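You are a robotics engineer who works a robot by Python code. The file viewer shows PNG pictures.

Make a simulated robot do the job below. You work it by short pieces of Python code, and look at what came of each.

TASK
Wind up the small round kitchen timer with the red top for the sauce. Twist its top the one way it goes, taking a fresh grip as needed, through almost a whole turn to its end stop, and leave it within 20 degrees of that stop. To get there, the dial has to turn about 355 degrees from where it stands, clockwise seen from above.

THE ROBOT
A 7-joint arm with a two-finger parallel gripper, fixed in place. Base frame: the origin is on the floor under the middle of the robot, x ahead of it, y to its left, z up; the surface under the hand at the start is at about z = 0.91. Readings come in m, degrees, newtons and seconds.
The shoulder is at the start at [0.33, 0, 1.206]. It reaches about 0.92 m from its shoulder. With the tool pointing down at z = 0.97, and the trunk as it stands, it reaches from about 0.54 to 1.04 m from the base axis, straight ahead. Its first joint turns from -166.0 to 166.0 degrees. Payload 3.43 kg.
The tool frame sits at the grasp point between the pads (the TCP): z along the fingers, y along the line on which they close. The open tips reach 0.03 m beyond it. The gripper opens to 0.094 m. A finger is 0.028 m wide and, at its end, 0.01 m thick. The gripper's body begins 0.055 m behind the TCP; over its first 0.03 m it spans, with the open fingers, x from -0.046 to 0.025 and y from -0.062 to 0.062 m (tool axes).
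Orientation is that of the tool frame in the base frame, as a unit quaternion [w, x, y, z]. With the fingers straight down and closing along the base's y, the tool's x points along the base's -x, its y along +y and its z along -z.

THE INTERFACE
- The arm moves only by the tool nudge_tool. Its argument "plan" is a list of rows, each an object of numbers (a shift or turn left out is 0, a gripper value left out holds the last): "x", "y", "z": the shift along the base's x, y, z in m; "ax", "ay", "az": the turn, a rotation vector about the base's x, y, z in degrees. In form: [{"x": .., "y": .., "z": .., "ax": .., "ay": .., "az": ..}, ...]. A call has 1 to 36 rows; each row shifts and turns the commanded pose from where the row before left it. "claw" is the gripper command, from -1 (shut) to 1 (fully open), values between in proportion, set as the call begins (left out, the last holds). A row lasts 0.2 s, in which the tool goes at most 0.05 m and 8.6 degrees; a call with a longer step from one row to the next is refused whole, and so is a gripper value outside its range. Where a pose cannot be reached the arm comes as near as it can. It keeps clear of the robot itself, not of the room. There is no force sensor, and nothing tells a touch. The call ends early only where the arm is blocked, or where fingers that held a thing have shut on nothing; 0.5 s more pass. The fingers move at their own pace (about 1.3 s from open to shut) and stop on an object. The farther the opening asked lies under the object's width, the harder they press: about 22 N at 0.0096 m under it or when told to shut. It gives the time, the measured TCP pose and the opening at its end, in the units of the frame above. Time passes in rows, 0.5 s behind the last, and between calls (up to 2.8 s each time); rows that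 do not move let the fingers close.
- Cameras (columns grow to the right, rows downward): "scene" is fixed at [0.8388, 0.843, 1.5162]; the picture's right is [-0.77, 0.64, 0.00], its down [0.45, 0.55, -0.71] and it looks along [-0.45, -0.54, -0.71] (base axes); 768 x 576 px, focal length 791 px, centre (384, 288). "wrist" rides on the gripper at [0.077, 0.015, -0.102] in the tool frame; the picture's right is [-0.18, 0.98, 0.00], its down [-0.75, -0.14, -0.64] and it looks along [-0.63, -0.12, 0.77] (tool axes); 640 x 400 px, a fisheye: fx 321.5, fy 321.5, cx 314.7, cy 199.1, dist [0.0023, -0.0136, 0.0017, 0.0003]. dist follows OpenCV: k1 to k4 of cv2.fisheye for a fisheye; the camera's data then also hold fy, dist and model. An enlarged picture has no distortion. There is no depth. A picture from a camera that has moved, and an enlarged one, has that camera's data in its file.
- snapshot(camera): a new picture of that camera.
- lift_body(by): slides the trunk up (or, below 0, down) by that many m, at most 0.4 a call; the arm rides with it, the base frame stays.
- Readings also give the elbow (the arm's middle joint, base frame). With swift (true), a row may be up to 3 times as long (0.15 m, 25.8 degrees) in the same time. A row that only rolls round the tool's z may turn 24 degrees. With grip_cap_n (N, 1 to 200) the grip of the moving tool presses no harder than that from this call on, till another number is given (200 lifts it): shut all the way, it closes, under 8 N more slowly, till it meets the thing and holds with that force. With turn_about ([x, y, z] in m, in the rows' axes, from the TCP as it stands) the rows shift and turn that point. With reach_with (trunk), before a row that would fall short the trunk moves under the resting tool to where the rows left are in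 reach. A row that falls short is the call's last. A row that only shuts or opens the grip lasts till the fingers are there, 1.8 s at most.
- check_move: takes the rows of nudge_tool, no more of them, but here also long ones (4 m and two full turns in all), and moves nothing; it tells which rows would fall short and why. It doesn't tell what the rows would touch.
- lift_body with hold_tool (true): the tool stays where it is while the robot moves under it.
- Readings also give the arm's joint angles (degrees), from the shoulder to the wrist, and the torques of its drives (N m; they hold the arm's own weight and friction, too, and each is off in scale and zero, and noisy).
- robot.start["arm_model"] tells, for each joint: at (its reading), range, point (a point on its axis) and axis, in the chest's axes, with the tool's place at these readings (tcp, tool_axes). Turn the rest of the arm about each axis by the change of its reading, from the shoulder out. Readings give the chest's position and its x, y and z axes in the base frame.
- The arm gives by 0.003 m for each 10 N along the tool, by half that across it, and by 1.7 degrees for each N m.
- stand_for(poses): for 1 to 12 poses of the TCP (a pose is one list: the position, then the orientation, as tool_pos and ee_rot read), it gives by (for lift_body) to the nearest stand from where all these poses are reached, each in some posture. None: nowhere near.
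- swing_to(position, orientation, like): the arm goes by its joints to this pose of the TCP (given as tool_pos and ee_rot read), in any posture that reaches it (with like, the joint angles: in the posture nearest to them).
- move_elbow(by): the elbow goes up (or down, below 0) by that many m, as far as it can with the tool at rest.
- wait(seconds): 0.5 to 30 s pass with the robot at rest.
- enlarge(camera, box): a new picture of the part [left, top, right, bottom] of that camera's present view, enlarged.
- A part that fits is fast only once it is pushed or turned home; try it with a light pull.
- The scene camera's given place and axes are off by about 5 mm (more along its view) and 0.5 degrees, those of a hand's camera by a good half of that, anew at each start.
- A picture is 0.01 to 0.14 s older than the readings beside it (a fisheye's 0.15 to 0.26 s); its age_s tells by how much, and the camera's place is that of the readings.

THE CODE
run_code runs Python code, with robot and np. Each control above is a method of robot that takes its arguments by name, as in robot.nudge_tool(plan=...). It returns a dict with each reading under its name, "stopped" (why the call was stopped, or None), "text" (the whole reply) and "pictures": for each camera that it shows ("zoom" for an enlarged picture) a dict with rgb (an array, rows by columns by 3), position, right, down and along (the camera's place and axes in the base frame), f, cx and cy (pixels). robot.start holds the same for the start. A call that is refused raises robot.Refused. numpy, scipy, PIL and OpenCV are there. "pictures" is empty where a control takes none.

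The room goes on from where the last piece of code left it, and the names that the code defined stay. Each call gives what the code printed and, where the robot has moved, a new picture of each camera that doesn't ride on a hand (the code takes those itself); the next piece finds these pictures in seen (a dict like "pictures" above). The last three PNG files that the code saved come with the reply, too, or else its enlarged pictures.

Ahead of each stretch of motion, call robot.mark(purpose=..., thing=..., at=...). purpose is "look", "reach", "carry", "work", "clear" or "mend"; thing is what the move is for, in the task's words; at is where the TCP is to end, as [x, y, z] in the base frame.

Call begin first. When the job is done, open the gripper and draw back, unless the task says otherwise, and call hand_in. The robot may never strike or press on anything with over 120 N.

Request:
begin()

```text
The code runs in /workdir/runs/start0.
clock: 0.0
tool_pos: [0.4525, 0.4735, 1.0979]
ee_rot: [0.0, -0.001, 1.0, 0.0]
width: 0.0941
joint angles: [-122.1, 91.6, 76.6, 90.9, -91.9, -103.4, 30.7]
joint torques: [1.95, 14.66, -7.04, 0.57, -0.56, 0.14, 0.18]
elbow: [0.165, 0.3301, 1.2274]
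trunk travel left (down, up): [-0.401, 0.209]
chest position: [0.3299, -0.0013, 1.2049]
chest axes: [[1.0, 0.0004, -0.0001], [-0.0004, 1.0, -0.0002], [0.0001, 0.0002, 1.0]]
at 0 s; pictures: scene
```

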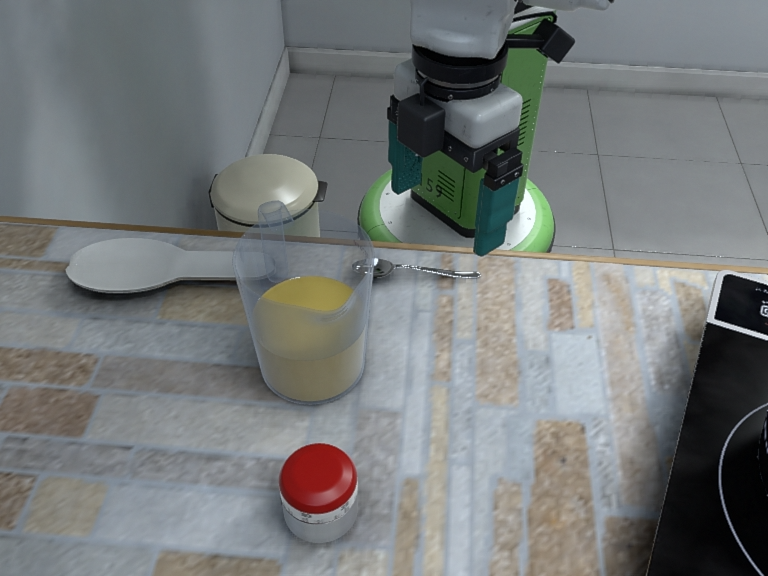

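```python
from PIL import Image
print(robot.start.keys())
print(robot.start['arm_model'])
for k,v in robot.start['pictures'].items(): print(k,{a:b for a,b in v.items() if a!='rgb'})
r=robot.enlarge(camera='scene',box=[255,430,385,560])
z0=r['pictures']['zoom']; print({a:b for a,b in z0.items() if a!='rgb'}, z0['rgb'].shape)
Image.fromarray(z0['rgb']).save('z0.png')
r=robot.snapshot(camera='wrist'); w0=r['pictures']['wrist']; print({a:b for a,b in w0.items() if a!='rgb'})
Image.fromarray(w0['rgb']).save('w0.png')
```

```text
dict_keys(['stopped', 'text', 'clock', 'tool_pos', 'ee_rot', 'width', 'joint angles', 'joint torques', 'elbow', 'trunk travel left (down, up)', 'chest position', 'chest axes', 'pictures', 'arm_model'])
{'at': [-122.07, 91.63, 76.56, 90.93, -91.89, -103.41, 30.7], 'range': [[-164.0, 164.0], [-66.0, 124.0], [-147.0, 147.0], [2.0, 147.0], [-164.0, 164.0], [-115.0, 115.0], [-172.0, 172.0]], 'point': [[-0.0001, -0.0002, 0.1002], [-0.0001, -0.0002, 0.0002], [-0.0592, 0.0941, 0.0034], [-0.166, 0.3332, 0.0195], [-0.0974, 0.4176, 0.0452], [0.1227, 0.4733, 0.0971], [0.1227, 0.4733, 0.0271]], 'axis': [[0.0001, 0.0002, -1.0], [0.8474, 0.531, 0.0002], [-0.5308, 0.847, 0.0285], [0.1824, 0.147, -0.9722], [0.8361, 0.4971, 0.232], [0.5111, -0.8595, -0.0001], [0.0001, 0.0001, -1.0]], 'slides': [False, False, False, False, False, False, False], 'tcp': [0.1227, 0.4733, -0.1079], 'tool_axes': [[-1.0, -0.0005, -0.0001], [-0.0005, 1.0, 0.0001], [0.0001, 0.0001, -1.0]]}
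scene {'position': array([0.8388, 0.843 , 1.5162]), 'right': array([-0.7714,  0.6364,  0.    ]), 'down': array([ 0.4513,  0.547 , -0.7051]), 'along': array([-0.4487, -0.5439, -0.7091]), 'f': 791.3, 'cx': 384.0, 'cy': 288.0, 'age_s': 0.026}
wrist {'position': array([0.3748, 0.4881, 1.1992]), 'right': array([ 0.1837,  0.983 , -0.0012]), 'down': array([ 0.7541, -0.1401,  0.6417]), 'along': array([ 0.6306, -0.1188, -0.767 ]), 'f': 321.5, 'cx': 314.7, 'cy': 199.1, 'fy': 321.5, 'dist': array([ 0.0023, -0.0136,  0.0017,  0.0003]), 'model': 'fisheye', 'age_s': 0.222}
{'position': array([0.8388, 0.843 , 1.5162]), 'right': array([-0.7714,  0.6364,  0.    ]), 'down': array([ 0.4513,  0.547 , -0.7051]), 'along': array([-0.4487, -0.5439, -0.7091]), 'f': 3506.0, 'cx': 667.6, 'cy': -629.2, 'age_s': 0.026} (576, 768, 3)
{'position': array([0.3748, 0.4881, 1.1992]), 'right': array([ 0.1837,  0.983 , -0.0012]), 'down': array([ 0.7541, -0.1401,  0.6417]), 'along': array([ 0.6306, -0.1188, -0.767 ]), 'f': 321.5, 'cx': 314.7, 'cy': 199.1, 'fy': 321.5, 'dist': array([ 0.0023, -0.0136,  0.0017,  0.0003]), 'model': 'fisheye', 'age_s': 0.222}
at 0 s; pictures: z0.png, w0.png
```

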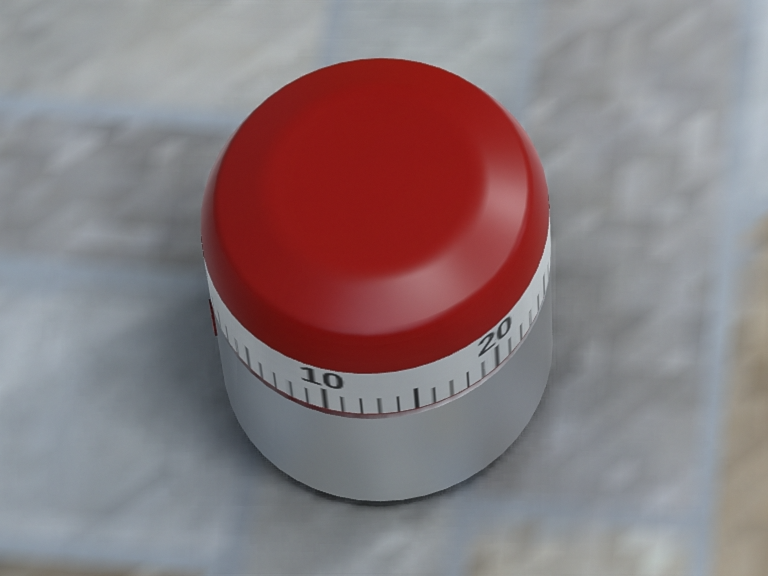

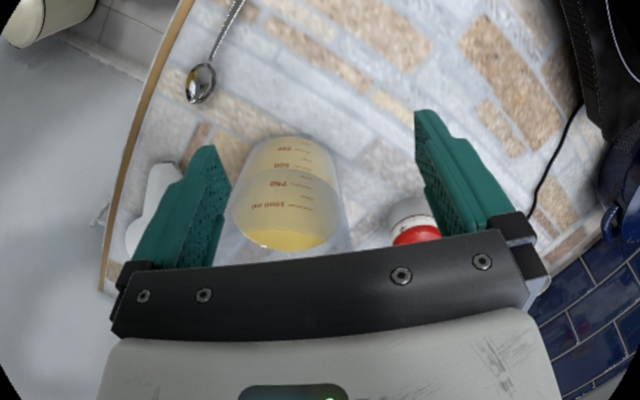

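```python
import cv2
from scipy.spatial.transform import Rotation as Rot
from scipy.optimize import least_squares
def ray(c,u,v):
    if c.get('model')=='fisheye':
        K=np.array([[c['f'],0,c['cx']],[0,c['fy'],c['cy']],[0,0,1]])
        p=cv2.fisheye.undistortPoints(np.array([[[u,v]]],float),K,np.array(c['dist']))[0,0]
    else: p=[(u-c['cx'])/c['f'],(v-c['cy'])/c['f']]
    d=p[0]*c['right']+p[1]*c['down']+c['along']; return d/np.linalg.norm(d)
def onz(c,u,v,z):
    d=ray(c,u,v); return c['position']+d*(z-c['position'][2])/d[2]
def proj(c,P):
    P=np.atleast_2d(P)-c['position']; X=np.stack([P@c['right'],P@c['down'],P@c['along']],1)
    if c.get('model')=='fisheye':
        r=np.hypot(X[:,0],X[:,1]); th=np.arctan2(r,X[:,2]); k=c['dist']
        td=th*(1+k[0]*th**2+k[1]*th**4+k[2]*th**6+k[3]*th**8)
        return np.stack([c['cx']+c['f']*td*X[:,0]/r,c['cy']+c['fy']*td*X[:,1]/r],1)
    return np.stack([c['cx']+c['f']*X[:,0]/X[:,2],c['cy']+c['f']*X[:,1]/X[:,2]],1)
sc=robot.start['pictures']['scene']
for uv in [(383,502),(300,482),(480,473),(240,428),(540,405)]: print(onz(z0,*uv,0.912))
print('jug',onz(sc,313,403,0.91),onz(sc,263,370,0.91),onz(sc,364,365,0.91))
r=robot.enlarge(camera='wrist',box=[365,180,465,260]); wz0=r['pictures']['zoom']; print({a:b for a,b in wz0.items() if a!='rgb'})
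Image.fromarray(wz0['rgb']).save('wz0.png')
r=robot.enlarge(camera='scene',box=[200,180,420,420]); jz=r['pictures']['zoom']
Image.fromarray(jz['rgb']).save('jz.png')
r=robot.enlarge(camera='scene',box=[350,0,610,280]); gz=r['pictures']['zoom']
Image.fromarray(gz['rgb']).save('gz.png')
```

```text
[0.68367207 0.57265646 0.912     ]
[0.69316663 0.55970786 0.912     ]
[0.66642267 0.57945498 0.912     ]
[0.69554793 0.54370801 0.912     ]
[0.64938808 0.57571066 0.912     ]
jug [0.60433554 0.45346394 0.91      ] [0.61871113 0.3899742  0.91      ] [0.53848133 0.44799995 0.91      ]
{'position': array([0.3748, 0.4881, 1.1992]), 'right': array([ 0.1837,  0.983 , -0.0012]), 'down': array([ 0.7541, -0.1401,  0.6417]), 'along': array([ 0.6306, -0.1188, -0.767 ]), 'f': 1808.7, 'cx': -285.4, 'cy': 190.6, 'age_s': 0.222}
at 0 s; pictures: wz0.png, jz.png, gz.png
```

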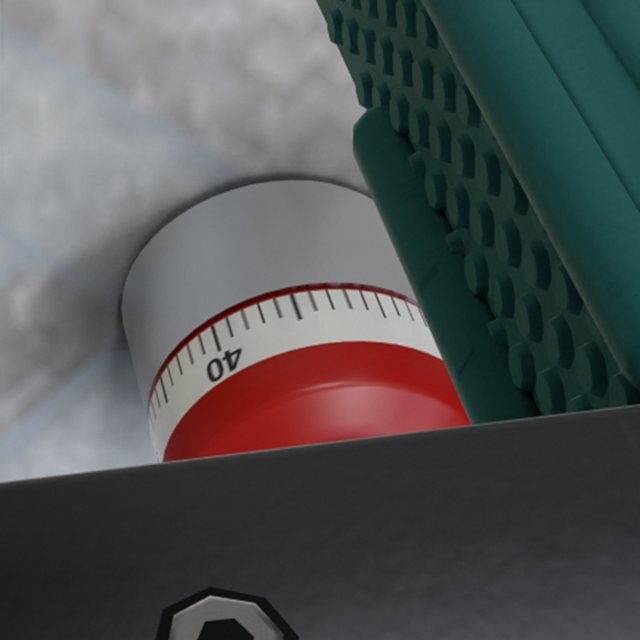

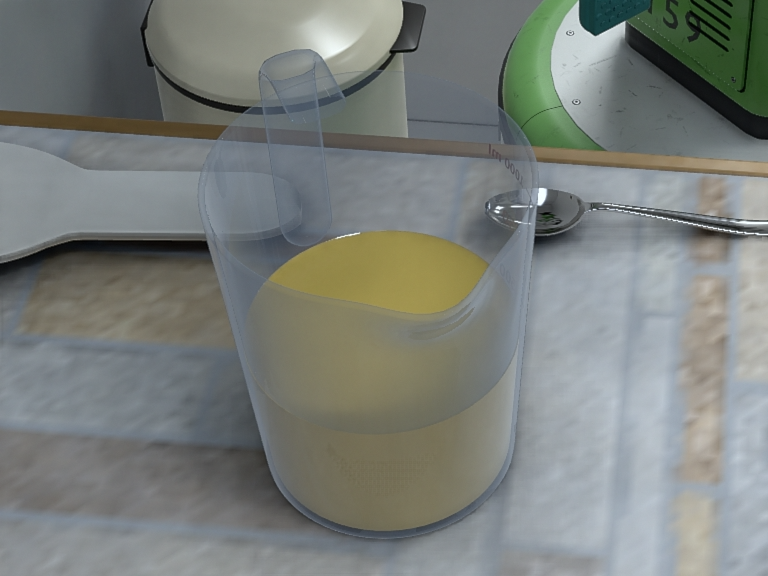

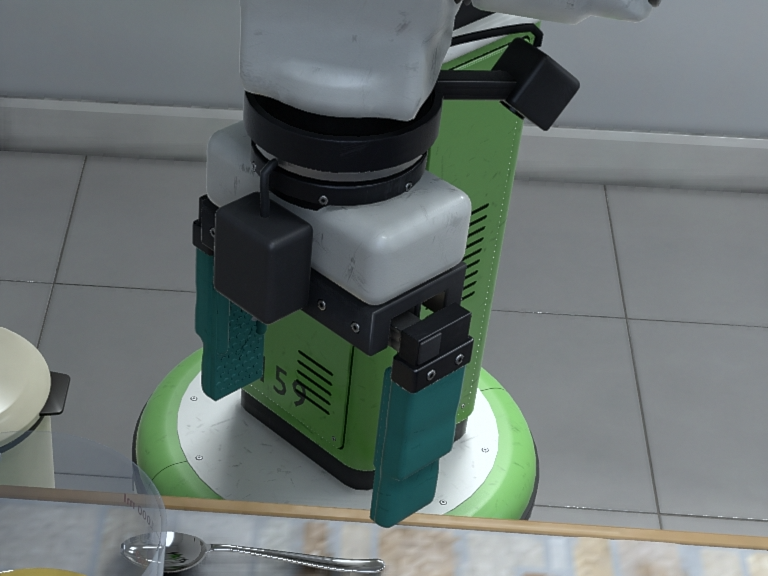

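```python
def circ(x,y,z,R,n=720):
    a=np.linspace(0,2*np.pi,n); return np.stack([x+R*np.cos(a),y+R*np.sin(a),np.full(n,z)],1)
def cres(c,pts,x,y,z,R):
    return [np.hypot(*(onz(c,u,v,z)[:2]-[x,y]))-R for u,v in pts]
def sil(c,pts,x,y,R):
    o=[]
    for u,v in pts:
        d=ray(c,u,v)[:2]; d/=np.linalg.norm(d); q=np.array([x,y])-c['position'][:2]
        o.append(abs(d[0]*q[1]-d[1]*q[0])-R)
    return o
s_bot=[(383,501),(300,483),(480,472),(250,442),(526,430)]
s_seam=[(372,418),(325,412),(280,394),(240,361),(418,413),(470,390),(520,345)]
s_band=[(372,373),(300,359),(250,327),(440,364),(500,325),(530,284)]
s_sil=[(222,370),(552,330)]
w_bot=[(290,180),(200,200),(140,255),(350,188)]
w_seam=[(320,283),(250,296),(190,335),(160,378),(390,291)]
w_band=[(340,342),(260,361),(200,402),(420,350)]
w_sil=[(124,335),(135,385)]
def f(p):
    x,y,R,zb,zs,zt,dx,dy=p
    return np.array(cres(z0,s_bot,x,y,zb,R)+cres(z0,s_seam,x,y,zs,R)+cres(z0,s_band,x,y,zt,R)+sil(z0,s_sil,x,y,R)+
      cres(wz0,w_bot,x+dx,y+dy,zb,R)+cres(wz0,w_seam,x+dx,y+dy,zs,R)+cres(wz0,w_band,x+dx,y+dy,zt,R)+sil(wz0,w_sil,x+dx,y+dy,R)+[(zb-0.912)])
s=least_squares(f,[0.67,0.547,0.03,0.912,0.94,0.95,0,0]); print(s.x.round(4),np.round(s.fun*1000,1))
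x,y,R,zb,zs,zt,dx,dy=s.x
im=z0['rgb'].copy()
for z,r_ in [(zb,R),(zs,R),(zt,R),(zt+0.008,R*0.92),(zt+0.016,R*0.64)]:
    cv2.polylines(im,[proj(z0,circ(x,y,z,r_)).astype(np.int32)],True,(0,255,0),1)
Image.fromarray(im).save('a.png')
# jug
j_bot=[(385,539),(320,522),(280,487),(460,522),(505,480)]
j_top=[(199,195),(210,240),(240,272),(300,293),(213,145),(250,108),(515,125),(537,175),(440,75)]
def g(p):
    x,y,R1,R2,z=p
    return cres(jz,j_bot,x,y,0.91,R1)+cres(jz,j_top,x,y,z,R2)
sj=least_squares(g,[0.575,0.415,0.045,0.055,1.06]); print(sj.x.round(4),np.round(sj.fun*1000,1))
print('spout',onz(jz,450,312,sj.x[4]))
im=jz['rgb'].copy()
for z,r_ in [(0.91,sj.x[2]),(sj.x[4],sj.x[3])]:
    cv2.polylines(im,[proj(jz,circ(sj.x[0],sj.x[1],z,r_)).astype(np.int32)],True,(0,255,0),1)
Image.fromarray(im).save('b.png')
im=gz['rgb'].copy()
T=np.array(robot.start['tool_pos'])
for sy in (-1,1):
    P=[T+[sx*0.014,sy*yy,-0.03] for sx,yy in [(-1,0.047),(1,0.047),(1,0.057),(-1,0.057)]]
    cv2.polylines(im,[proj(gz,np.array(P)).astype(np.int32)],True,(255,0,0),1)
cv2.circle(im,tuple(proj(gz,w0['position'])[0].astype(int)),3,(255,0,0),-1)
Image.fromarray(im).save('c.png')
```

```text
[ 0.664   0.5482  0.0314  0.912   0.9434  0.9593 -0.0034  0.008 ] [-0.2  0.1 -0.2  0.3 -0.1 -0.  -0.1 -0.   0.1  0.1 -0.2 -0.2 -0.  -0.5
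 -0.8  1.   0.6  0.2  0.4 -0.5 -0.2  0.7 -0.4 -0.2  0.1  0.8 -0.2 -1.
 -0.2  0.   0.1 -0.6  0.   0.4  0.7  0. ]
[0.5749 0.4146 0.0507 0.0605 1.056 ] [-0.1 -0.7  0.   0.5  0.2 -0.7  0.6  1.3 -0.6 -0.2 -0.2 -1.2 -0.2  1.3]
spout [0.59199064 0.4855063  1.05601336]
at 0 s; pictures: a.png, b.png, c.png
```

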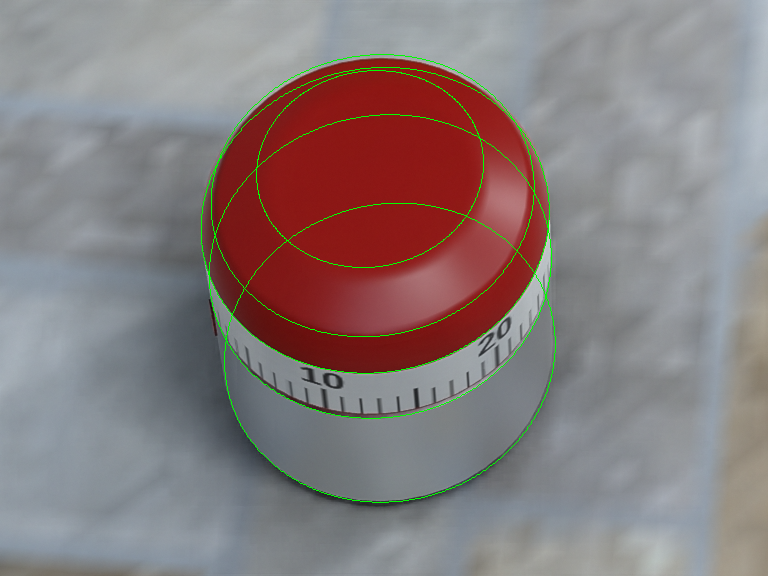

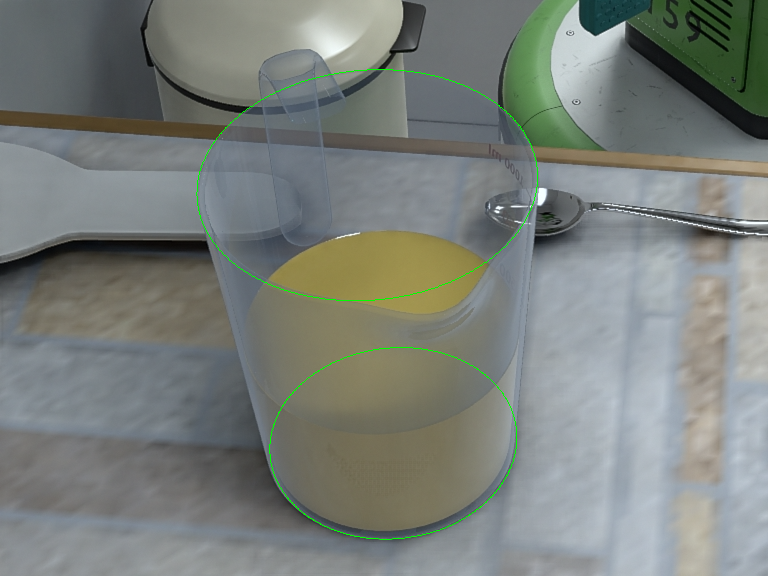

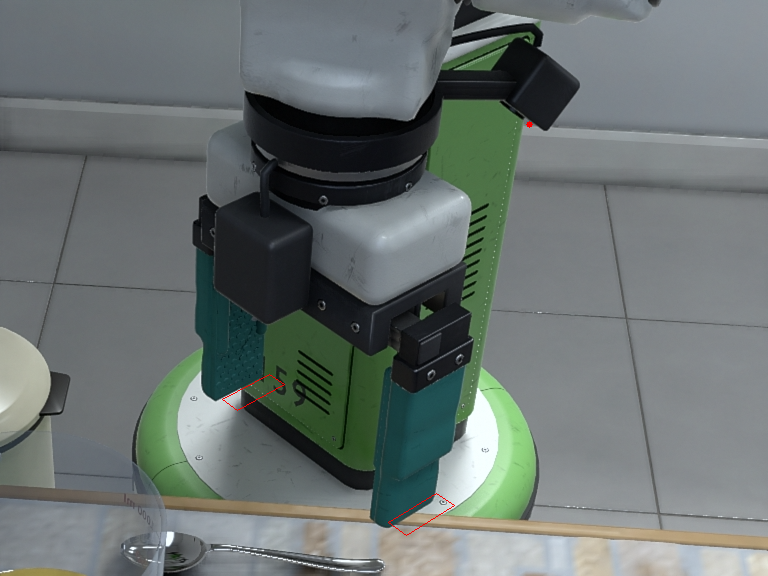

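```python
r=robot.enlarge(camera='wrist',box=[210,120,370,280]); wj=r['pictures']['zoom']
im=wj['rgb'].copy()
for z,r_ in [(0.91,sj.x[2]),(sj.x[4],sj.x[3])]:
    cv2.polylines(im,[proj(wj,circ(sj.x[0]+dx,sj.x[1]+dy,z,r_)).astype(np.int32)],True,(0,255,0),1)
Image.fromarray(im).save('a.png')
def unwrap(c,x,y,R,z1,z2,a1=0,a2=360,ppd=4,ppm=8000):
    A=np.radians(np.arange(a1,a2,1/ppd)); Z=np.arange(z2,z1,-1/ppm)
    AA,ZZ=np.meshgrid(A,Z); P=np.stack([x+R*np.cos(AA),y+R*np.sin(AA),ZZ],-1).reshape(-1,3)
    uv=proj(c,P).reshape(*AA.shape,2).astype(np.float32)
    o=cv2.remap(c['rgb'],uv[...,0],uv[...,1],cv2.INTER_CUBIC)
    o=np.vstack([o,np.full((30,o.shape[1],3),255,np.uint8)])
    for a in range(int(np.ceil(a1/10)*10),int(a2),10):
        u=int((a-a1)*ppd); cv2.line(o,(u,o.shape[0]-30),(u,o.shape[0]-20),(0,0,255),1); cv2.putText(o,str(a),(u-10,o.shape[0]-6),0,0.35,(0,0,0),1)
    return o
Image.fromarray(unwrap(z0,x,y,R,0.925,0.965,-30,150,5)).save('b.png')
print(robot.check_move(plan=[dict(x=0.2075,y=0.0825,z=0.0,az=48),dict(z=-0.121),dict(az=-90),dict(az=-88)])['text'])
AM=robot.start['arm_model']
def fk(q):
    Rm=np.eye(3); t=np.zeros(3); pts=[]
    for i in range(7):
        a=np.array(AM['axis'][i]); p=np.array(AM['point'][i]); pts.append(Rm@p+t)
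        Ri=Rot.from_rotvec(a/np.linalg.norm(a)*np.radians(q[i]-AM['at'][i])).as_matrix()
        t=t+Rm@(p-Ri@p); Rm=Rm@Ri
    return Rm@np.array(AM['tcp'])+t, Rm@np.array(AM['tool_axes']).T, pts
ch=np.array(robot.start['chest position'])
def ik(P,yaw,q0):
    Rt=Rot.from_euler('z',yaw,degrees=True).as_matrix()@np.diag([-1,1,-1.])
    def e(q):
        p,Rm,_=fk(q); return np.r_[(p+ch-P)*100,Rot.from_matrix(Rm@Rt.T).as_rotvec()*30,(q-q0)*1e-3]
    return least_squares(e,q0).x
q=ik(np.array([0.66,0.556,0.977]),48,np.array(AM['at'])-[0,0,0,0,0,0,48]); print(q.round(1),[ (p+ch).round(3) for p in fk(q)[2]])
r=robot.enlarge(camera='scene',box=[490,0,610,90]); cz=r['pictures']['zoom']; Image.fromarray(cz['rgb']).save('c.png')
```

```text
would fall short: row 1 (row 1: the arm would meet the robot's body; short by 0.066 m and 14.0 degrees; another posture of the arm reaches the last pose; with reach_with the robot looks for a place from which the rows are in reach)
[-86.4  85.3  83.6  46.8 -82.2 -91.4  -8. ] [array([ 0.33 , -0.002,  1.305]), array([ 3.300e-01, -1.000e-03,  1.205e+00]), array([0.337, 0.109, 1.196]), array([0.39 , 0.366, 1.179]), array([0.447, 0.462, 1.176]), array([0.66 , 0.556, 1.182]), array([0.66 , 0.556, 1.112])]
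at 0 s; pictures: scene, a.png, b.png, c.png
```

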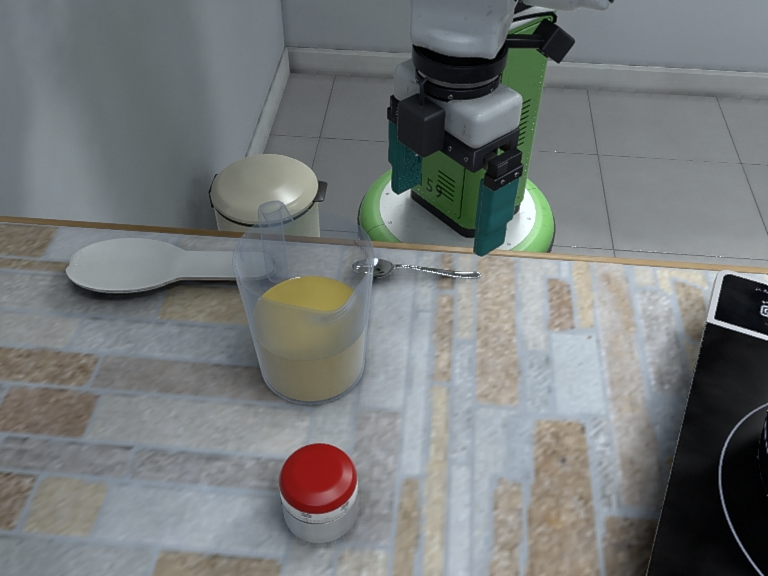

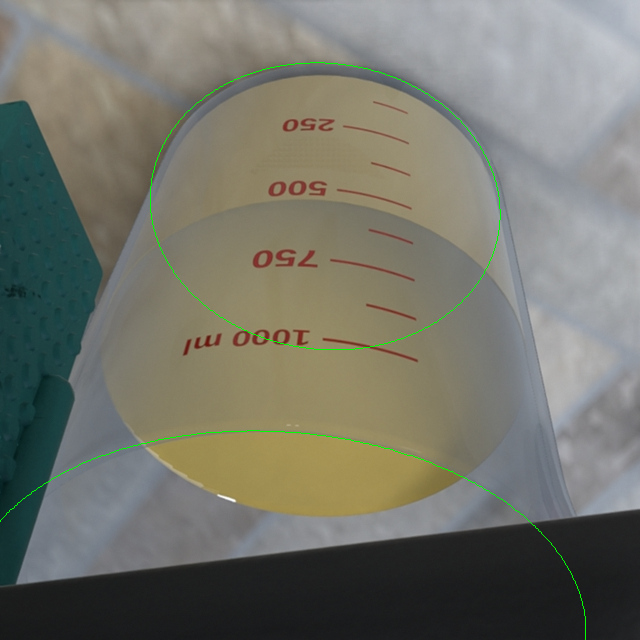

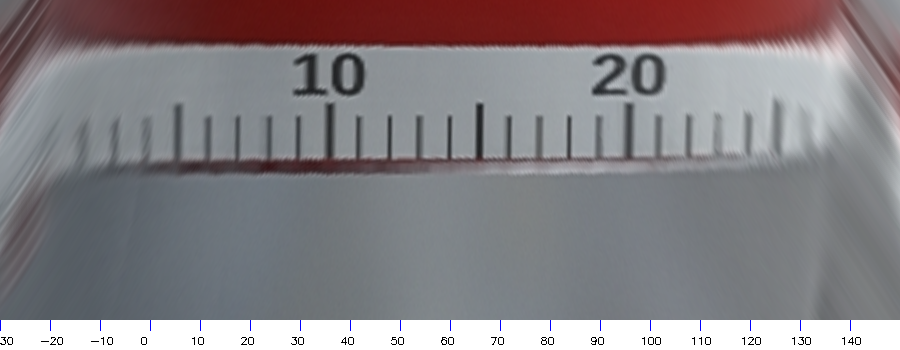

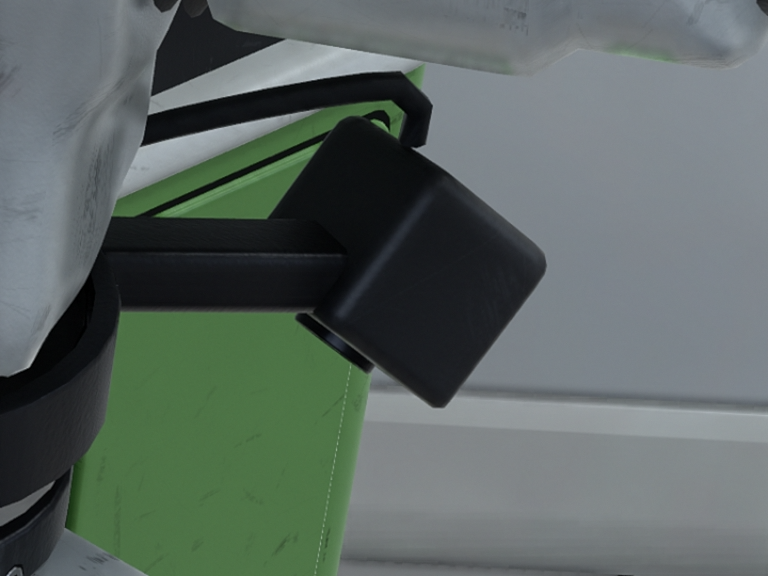

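```python
for yaw in (0,20,30,40,48):
  for dz in (-0.04,-0.07):
    print(yaw,dz,robot.check_move(plan=[dict(x=0.11,y=0.09,z=0.0,az=yaw*0.3),dict(x=0.0975,y=-0.0075,z=dz,az=yaw*0.7),dict(z=-0.121-dz),dict(az=-120),dict(az=-30),dict(az=-15),dict(az=-15)])['text'])
```

```text
0 -0.04 would fall short: row 2, 5, 6, 7 (row 2: the arm would meet the robot's body; short by 0.087 m and 0.0 degrees; another posture of the arm reaches the last pose; with reach_with the robot looks for a place from which the rows are in reach)
0 -0.07 would fall short: row 2, 5, 6, 7 (row 2: the arm would meet the robot's body; short by 0.097 m and 0.0 degrees; another posture of the arm reaches the last pose; with reach_with the robot looks for a place from which the rows are in reach)
20 -0.04 would fall short: row 2, 6, 7 (row 2: the arm would meet the robot's body; short by 0.087 m and 11.0 degrees; another posture of the arm reaches the last pose; with reach_with the robot looks for a place from which the rows are in reach)
20 -0.07 would fall short: row 2, 6, 7 (row 2: the arm would meet the robot's body; short by 0.097 m and 11.0 degrees; another posture of the arm reaches the last pose; with reach_with the robot looks for a place from which the rows are in reach)
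30 -0.04 would fall short: row 2, 7 (row 2: the arm would meet the robot's body; short by 0.087 m and 18.0 degrees; another posture of the arm reaches the last pose; with reach_with the robot looks for a place from which the rows are in reach)
30 -0.07 would fall short: row 2, 7 (row 2: the arm would meet the robot's body; short by 0.097 m and 17.0 degrees; another posture of the arm reaches the last pose; with reach_with the robot looks for a place from which the rows are in reach)
40 -0.04 would fall short: row 2, 7 (row 2: the arm would meet the robot's body; short by 0.087 m and 23.0 degrees; another posture of the arm reaches the last pose; with reach_with the robot looks for a place from which the rows are in reach)
40 -0.07 would fall short: row 2, 7 (row 2: the arm would meet the robot's body; short by 0.097 m and 23.0 degrees; another posture of the arm reaches the last pose; with reach_with the robot looks for a place from which the rows are in reach)
48 -0.04 would fall short: row 2 (row 2: the arm would meet the robot's body; short by 0.087 m and 28.0 degrees; another posture of the arm reaches the last pose; with reach_with the robot looks for a place from which the rows are in reach)
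48 -0.07 would fall short: row 2 (row 2: the arm would meet the robot's body; short by 0.097 m and 27.0 degrees; another posture of the arm reaches the last pose; with reach_with the robot looks for a place from which the rows are in reach)
at 0 s; pictures: scene
```

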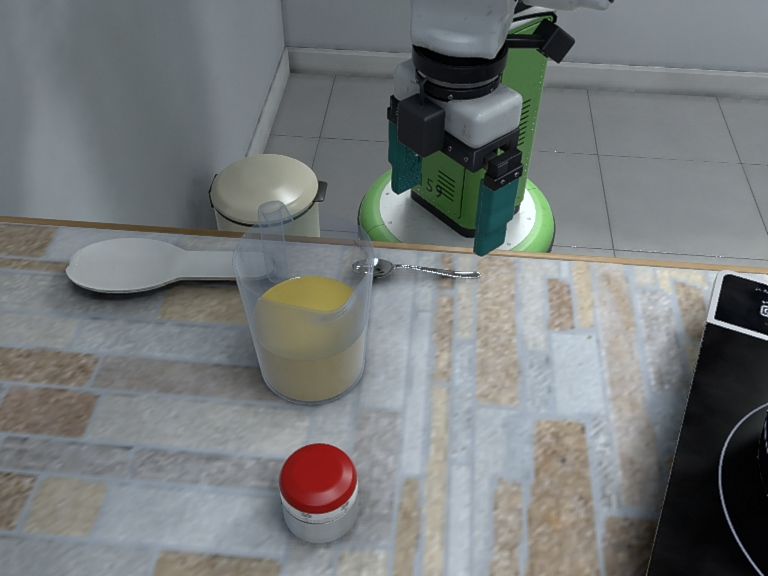

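```python
def chk(plan):
    t=robot.check_move(plan=plan)['text']; return t[:130]
P0=np.array(robot.start['tool_pos']); 
def bez(Ps,t):
    Ps=[np.array(p,float) for p in Ps]
    while len(Ps)>1: Ps=[(1-t)*a+t*b for a,b in zip(Ps[:-1],Ps[1:])]
    return Ps[0]
def rows_from(W):
    D=np.diff(np.array(W),axis=0); return [dict(x=float(d[0]),y=float(d[1]),z=float(d[2]),az=float(d[3])) for d in D]
def ease(n): 
    t=np.linspace(0,1,n+1); return t*t*(3-2*t)
for name,Ps in {
 'straight':[[*P0,0],[0.66,0.556,1.03,48]],
 'straight0':[[*P0,0],[0.66,0.556,1.03,0]],
 'arc':[[*P0,0],[0.50,0.59,1.09,0],[0.63,0.60,1.04,30],[0.66,0.556,1.02,48]],
 'arc_low':[[*P0,0],[0.48,0.60,1.05,0],[0.62,0.62,1.03,30],[0.66,0.556,1.02,48]],
 'arc_early':[[*P0,0],[0.50,0.56,1.10,40],[0.64,0.58,1.09,48],[0.66,0.556,1.02,48]],
 'trunk5':[[*P0,0],[0.52,0.53,1.08,16],[0.65,0.57,1.05,40],[0.66,0.556,0.97,48]],
 'trunk10':[[*P0,0],[0.52,0.53,1.06,16],[0.65,0.57,1.0,40],[0.66,0.556,0.92,48]],
 }.items():
    W=[bez(Ps,t) for t in ease(14)]
    print(name,chk(rows_from(W)+[dict(z=-0.043),dict(az=-160),dict(az=-10),dict(az=-10),dict(az=-10)]))
```

```text
straight would fall short: row 11, 19 (row 11: the arm would meet the robot's body; short by 0.009 m and 2.0 degrees; another posture of th
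straight0 would fall short: row 10, 16, 17, 18, 19 (row 10: the arm would meet the robot's body; short by 0.011 m and 0.0 degrees; another p
arc would fall short: row 8, 19 (row 8: the arm would meet the robot's body; short by 0.016 m and 4.0 degrees; another posture of the 
arc_low would fall short: row 8, 19 (row 8: the arm would meet the robot's body; short by 0.01 m and 2.0 degrees; another posture of the a
arc_early would fall short: row 8, 19 (row 8: the arm would meet the robot's body; short by 0.011 m and 1.0 degrees; another posture of the 
trunk5 would fall short: row 19 (row 19: joint 7 at its end (1 is at the shoulder); short by 0.001 m and 10.0 degrees; another posture of
trunk10 would fall short: row 19 (row 19: joint 7 at its end (1 is at the shoulder); short by 0.001 m and 11.0 degrees; another posture of
at 0 s; pictures: scene
```

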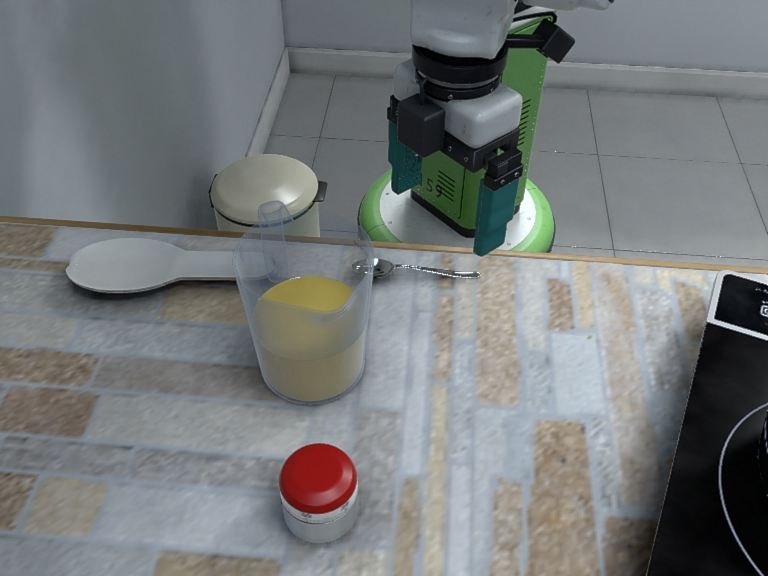

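```python
J=np.array([sj.x[0]+dx,sj.x[1]+dy]); SP=np.array([0.592+dx,0.4855+dy])
def clr(W): return min(min(np.hypot(*(w[:2]-J))-0.0605,np.hypot(*(w[:2]-SP))) for w in W)
for name,Ps in {
 'a':[[*P0,0],[0.47,0.56,1.02,0],[0.60,0.63,1.02,25],[0.66,0.556,1.02,48]],
 'b':[[*P0,0],[0.47,0.57,1.01,0],[0.60,0.65,1.015,25],[0.66,0.556,1.02,48]],
 'c':[[*P0,0],[0.48,0.58,1.03,0],[0.61,0.64,1.02,25],[0.66,0.556,1.02,48]],
 'd':[[*P0,0],[0.58,0.48,1.13,20],[0.66,0.556,1.14,48],[0.66,0.556,1.02,48]],
 }.items():
    W=[bez(Ps,t) for t in ease(14)]
    print(name,round(clr(W),3),chk(rows_from(W)+[dict(z=-0.043),dict(az=-178),dict(z=0.06),dict(z=0.06)]))
print(onz(sc,700,350,0.93),onz(sc,650,570,0.93))
```

```text
a 0.069 would fall short: row 9, 18 (row 9: the arm would meet the robot's body; short by 0.009 m and 2.0 degrees; another posture of the 
b 0.069 would fall short: row 9, 18 (row 9: the arm would meet the robot's body; short by 0.018 m and 4.0 degrees; another posture of the 
c 0.069 would fall short: row 9, 18 (row 9: the arm would meet the robot's body; short by 0.027 m and 6.0 degrees; another posture of the 
d 0.013 would fall short: row 8, 9, 10, 11, 12, 13, 14, 15, 16, 17, 18 (row 8: the arm would meet the robot's body; short by 0.025 m and 6
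[0.28554215 0.65364525 0.93      ] [0.50481166 0.76057809 0.93      ]
at 0 s; pictures: scene
```

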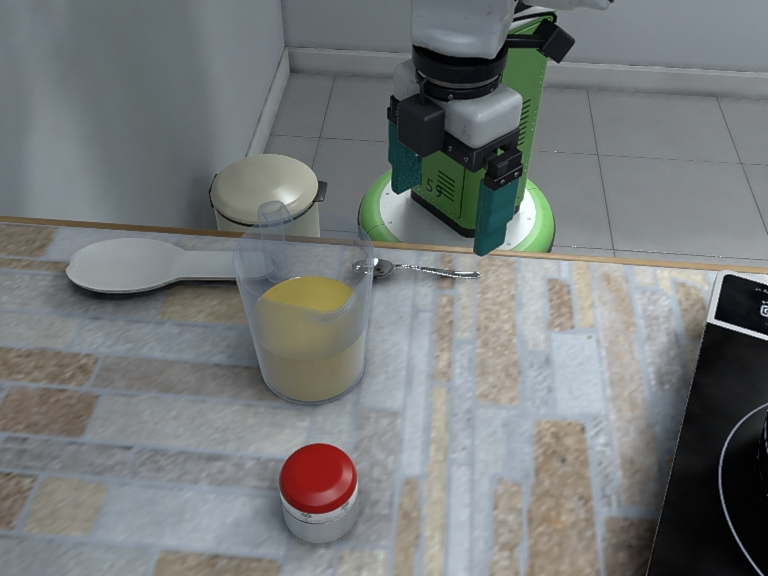

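```python
Ps=[[*P0,0],[0.53,0.55,1.11,18],[0.645,0.585,1.11,45],[0.66,0.556,1.02,48]]
W=[bez(Ps,t) for t in ease(12)]
print(np.round(W,3))
for up in (0.08,0.10,0.12,0.15):
    print(up,round(clr(W),3),chk([dict(z=-up)]+rows_from(W)+[dict(z=-0.043),dict(az=-178),dict(z=0.06),dict(z=0.06)]))
```

```text
[[ 0.452  0.474  1.098  0.   ]
 [ 0.457  0.478  1.099  1.073]
 [ 0.47   0.49   1.1    4.135]
 [ 0.491  0.506  1.102  8.971]
 [ 0.518  0.524  1.104 15.24 ]
 [ 0.549  0.541  1.102 22.376]
 [ 0.58   0.554  1.097 29.625]
 [ 0.608  0.563  1.088 36.183]
 [ 0.631  0.566  1.073 41.402]
 [ 0.646  0.565  1.056 44.962]
 [ 0.655  0.561  1.039 46.952]
 [ 0.659  0.558  1.025 47.795]
 [ 0.66   0.556  1.02  48.   ]]
0.08 0.054 would fall short: row 17 (row 17: the arm would meet the robot's body; short by 0.039 m and 0.0 degrees; another posture of the ar
0.1 0.054 would fall short: row 17 (row 17: the arm would meet the robot's body; short by 0.029 m and 0.0 degrees; another posture of the ar
0.12 0.054 would fall short: row 17 (row 17: the arm would meet the robot's body; short by 0.05 m and 0.0 degrees; another posture of the arm
0.15 0.054 would fall short: row 17 (row 17: the arm would meet the robot's body; short by 0.029 m and 0.0 degrees; another posture of the ar
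at 0 s; pictures: scene
```

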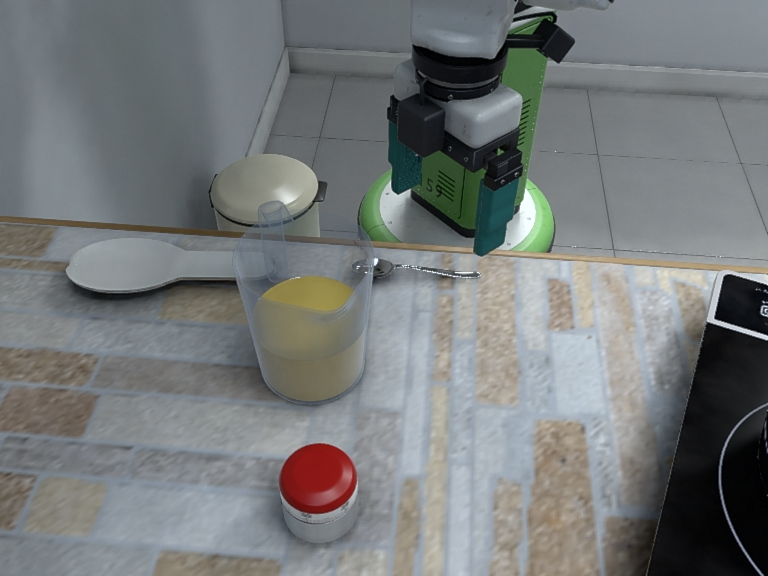

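```python
robot.mark(purpose='reach',thing='kitchen timer with the red top',at=[0.66,0.556,0.977])
r=robot.lift_body(by=0.10,hold_tool=True); print(r['text'])
def yaw_of(r):
    w,x_,y_,z_=r['ee_rot']; M=Rot.from_quat([x_,y_,z_,w]).as_matrix()@np.diag([-1,1,-1.])
    return Rot.from_matrix(M).as_euler('zyx',degrees=True)
Ps[0]=[*r['tool_pos'],0]
W=[bez(Ps,t) for t in ease(12)]; plan=rows_from(W)
t=robot.check_move(plan=plan+[dict(z=-0.043),dict(az=-178),dict(z=0.06)])['text']; print(t)
if 'fall short: row' not in t:
    r=robot.nudge_tool(plan=plan); print(r['text'],yaw_of(r))
    w1=robot.snapshot(camera='wrist')['pictures']['wrist']; Image.fromarray(w1['rgb']).save('w1.png')
```

```text
clock: 2.0
tool_pos: [0.4525, 0.4731, 1.0976]
ee_rot: [0.0, 0.0, 1.0, 0.0]
width: 0.0941
joint angles: [-123.4, 83.5, 83.8, 93.2, -83.8, -96.5, 30.9]
joint torques: [2.07, 13.57, -7.21, 2.02, -0.59, 0.15, 0.21]
elbow: [0.1622, 0.3301, 1.2686]
trunk travel left (down, up): [-0.501, 0.109]
chest position: [0.3302, 0.0006, 1.3077]
chest axes: [[1.0, 0.0, -0.0001], [0.0, 1.0, -0.0002], [0.0001, 0.0002, 1.0]]
every row is in reach
clock: 4.9
tool_pos: [0.6607, 0.5547, 1.0219]
ee_rot: [0.002, -0.408, 0.913, 0.001]
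width: 0.0941
joint angles: [-86.2, 80.0, 83.4, 46.3, -78.2, -87.6, -7.8]
joint torques: [2.59, 17.35, -5.31, 2.43, -0.55, 0.17, 0.15]
elbow: [0.3951, 0.3636, 1.2468]
joints allow a turn about the tool's z of: [180.0, -160.0]
trunk travel left (down, up): [-0.501, 0.109]
chest position: [0.3296, 0.0007, 1.3071]
chest axes: [[1.0, 0.0, -0.0001], [0.0, 1.0, -0.0002], [0.0001, 0.0002, 1.0]] [48.1579554  -0.16248487  0.19812247]
at 5 s; pictures: scene, w1.png
```

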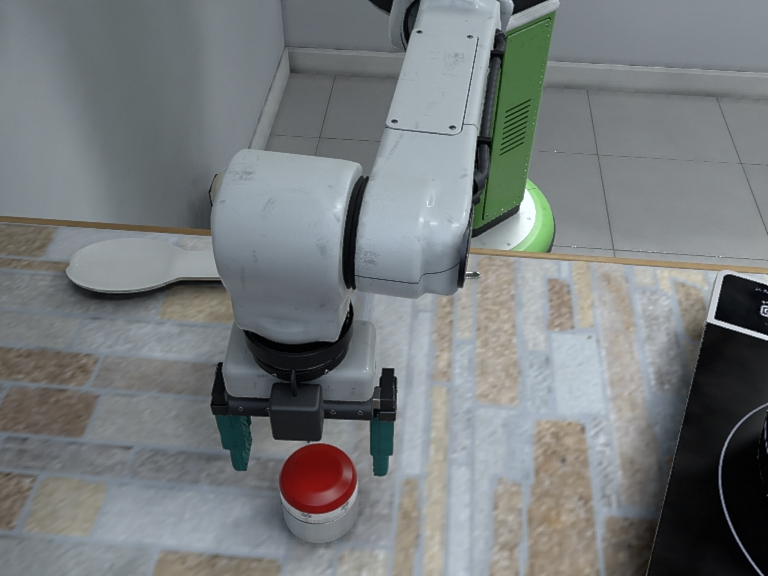

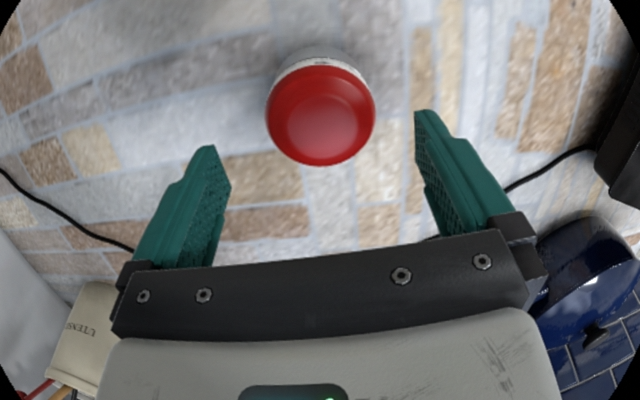

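```python
r1=r
wz1=robot.enlarge(camera='wrist',box=[250,35,390,175])['pictures']['zoom']; Image.fromarray(wz1['rgb']).save('a.png')
sz1=robot.enlarge(camera='scene',box=[205,395,415,552])['pictures']['zoom']; Image.fromarray(sz1['rgb']).save('b.png')
wf1=robot.enlarge(camera='wrist',box=[170,30,470,250])['pictures']['zoom']
def toolR(r):
    w,x_,y_,z_=r['ee_rot']; return Rot.from_quat([x_,y_,z_,w]).as_matrix()
def tips(r):
    h=r['width']/2
    return [np.array([np.array(r['tool_pos'])+toolR(r)@[sx*0.014,sy*yy,0.03] for sx,yy in [(-1,h),(1,h),(1,h+.01),(-1,h+.01)]]) for sy in (-1,1)]
im=wf1['rgb'].copy()
for P in tips(r1): cv2.polylines(im,[proj(wf1,P).round().astype(np.int32)],True,(255,255,0),1)
for z in (zb,zs,zt): cv2.polylines(im,[proj(wf1,circ(x+dx,y+dy,z,R)).round().astype(np.int32)],True,(0,255,0),1)
Image.fromarray(im).save('c.png')
for c in (wz1,sz1,wf1): print({a:b for a,b in c.items() if a!='rgb'},c['rgb'].shape)
print([proj(sz1,P).round() for P in tips(r1)])
```

```text
{'position': array([0.5975, 0.5073, 1.1222]), 'right': array([-0.6072,  0.7946,  0.0009]), 'down': array([0.6072, 0.4633, 0.6454]), 'along': array([ 0.5124,  0.3925, -0.7638]), 'f': 1287.1, 'cx': 295.1, 'cy': 736.4, 'age_s': 0.221} (640, 640, 3)
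{'position': array([0.8388, 0.843 , 1.5162]), 'right': array([-0.7714,  0.6364,  0.    ]), 'down': array([ 0.4513,  0.547 , -0.7051]), 'along': array([-0.4487, -0.5439, -0.7091]), 'f': 2893.8, 'cx': 654.6, 'cy': -390.4, 'age_s': 0.025} (576, 768, 3)
{'position': array([0.5975, 0.5073, 1.1222]), 'right': array([-0.6072,  0.7946,  0.0009]), 'down': array([0.6072, 0.4633, 0.6454]), 'along': array([ 0.5124,  0.3925, -0.7638]), 'f': 567.1, 'cx': 306.4, 'cy': 452.2, 'age_s': 0.221} (640, 640, 3)
[array([[203., 286.],
       [222., 172.],
       [176., 171.],
       [155., 284.]]), array([[656., 302.],
       [662., 187.],
       [708., 189.],
       [705., 304.]])]
at 5 s; pictures: a.png, b.png, c.png
```

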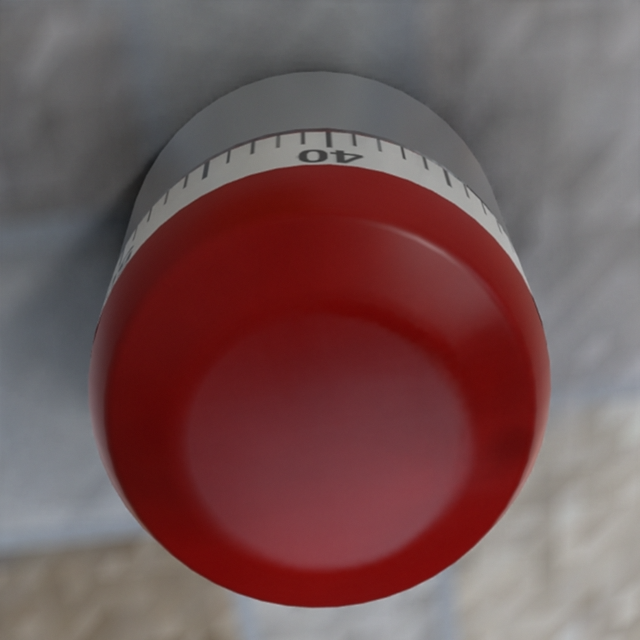

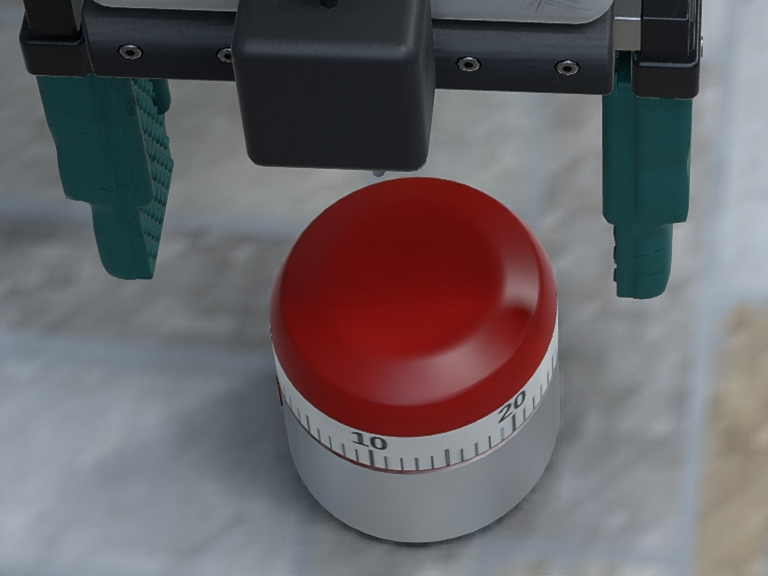

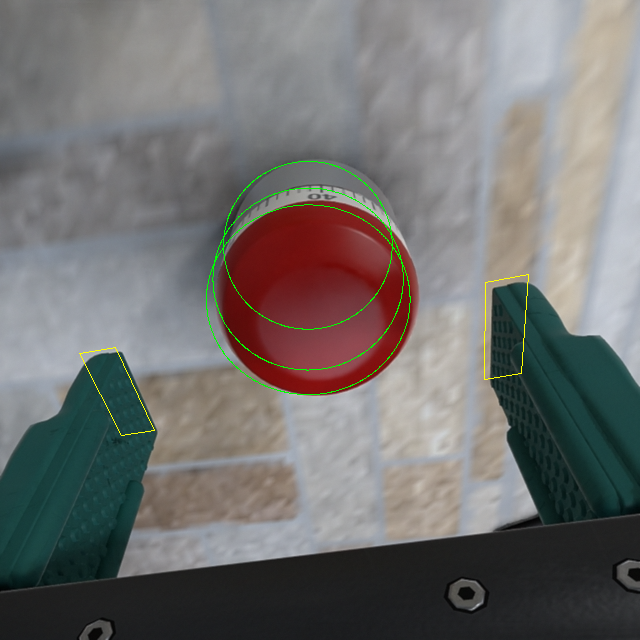

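```python
fl=robot.enlarge(camera='wrist',box=[175,130,255,210])['pictures']['zoom']
fr=robot.enlarge(camera='wrist',box=[390,95,470,175])['pictures']['zoom']
ims=[]
for c in (fl,fr):
    im=np.clip(c['rgb'].astype(float)*1.6,0,255).astype(np.uint8)
    for P in tips(r1): cv2.polylines(im,[proj(c,P).round().astype(np.int32)],True,(255,0,0),1)
    ims.append(im)
Image.fromarray(np.hstack(ims)).save('a.png')
print(proj(fl,tips(r1)[0]).round(),proj(fr,tips(r1)[1]).round())
sl=robot.enlarge(camera='scene',box=[190,400,318,496])['pictures']['zoom']
sr=robot.enlarge(camera='scene',box=[310,400,438,496])['pictures']['zoom']
Image.fromarray(np.clip(sl['rgb']*1.6,0,255).astype(np.uint8)).save('b.png');Image.fromarray(np.clip(sr['rgb']*1.6,0,255).astype(np.uint8)).save('c.png')
print(proj(sl,tips(r1)[0]).round(),proj(sr,tips(r1)[1]).round())
```

```text
[[458. 455.]
 [305. 123.]
 [162. 148.]
 [329. 475.]] [[153. 512.]
 [157. 155.]
 [314. 127.]
 [292. 490.]]
[[423. 438.]
 [455. 251.]
 [379. 248.]
 [344. 435.]] [[447. 464.]
 [455. 276.]
 [532. 278.]
 [526. 467.]]
at 5 s; pictures: a.png, b.png, c.png
```

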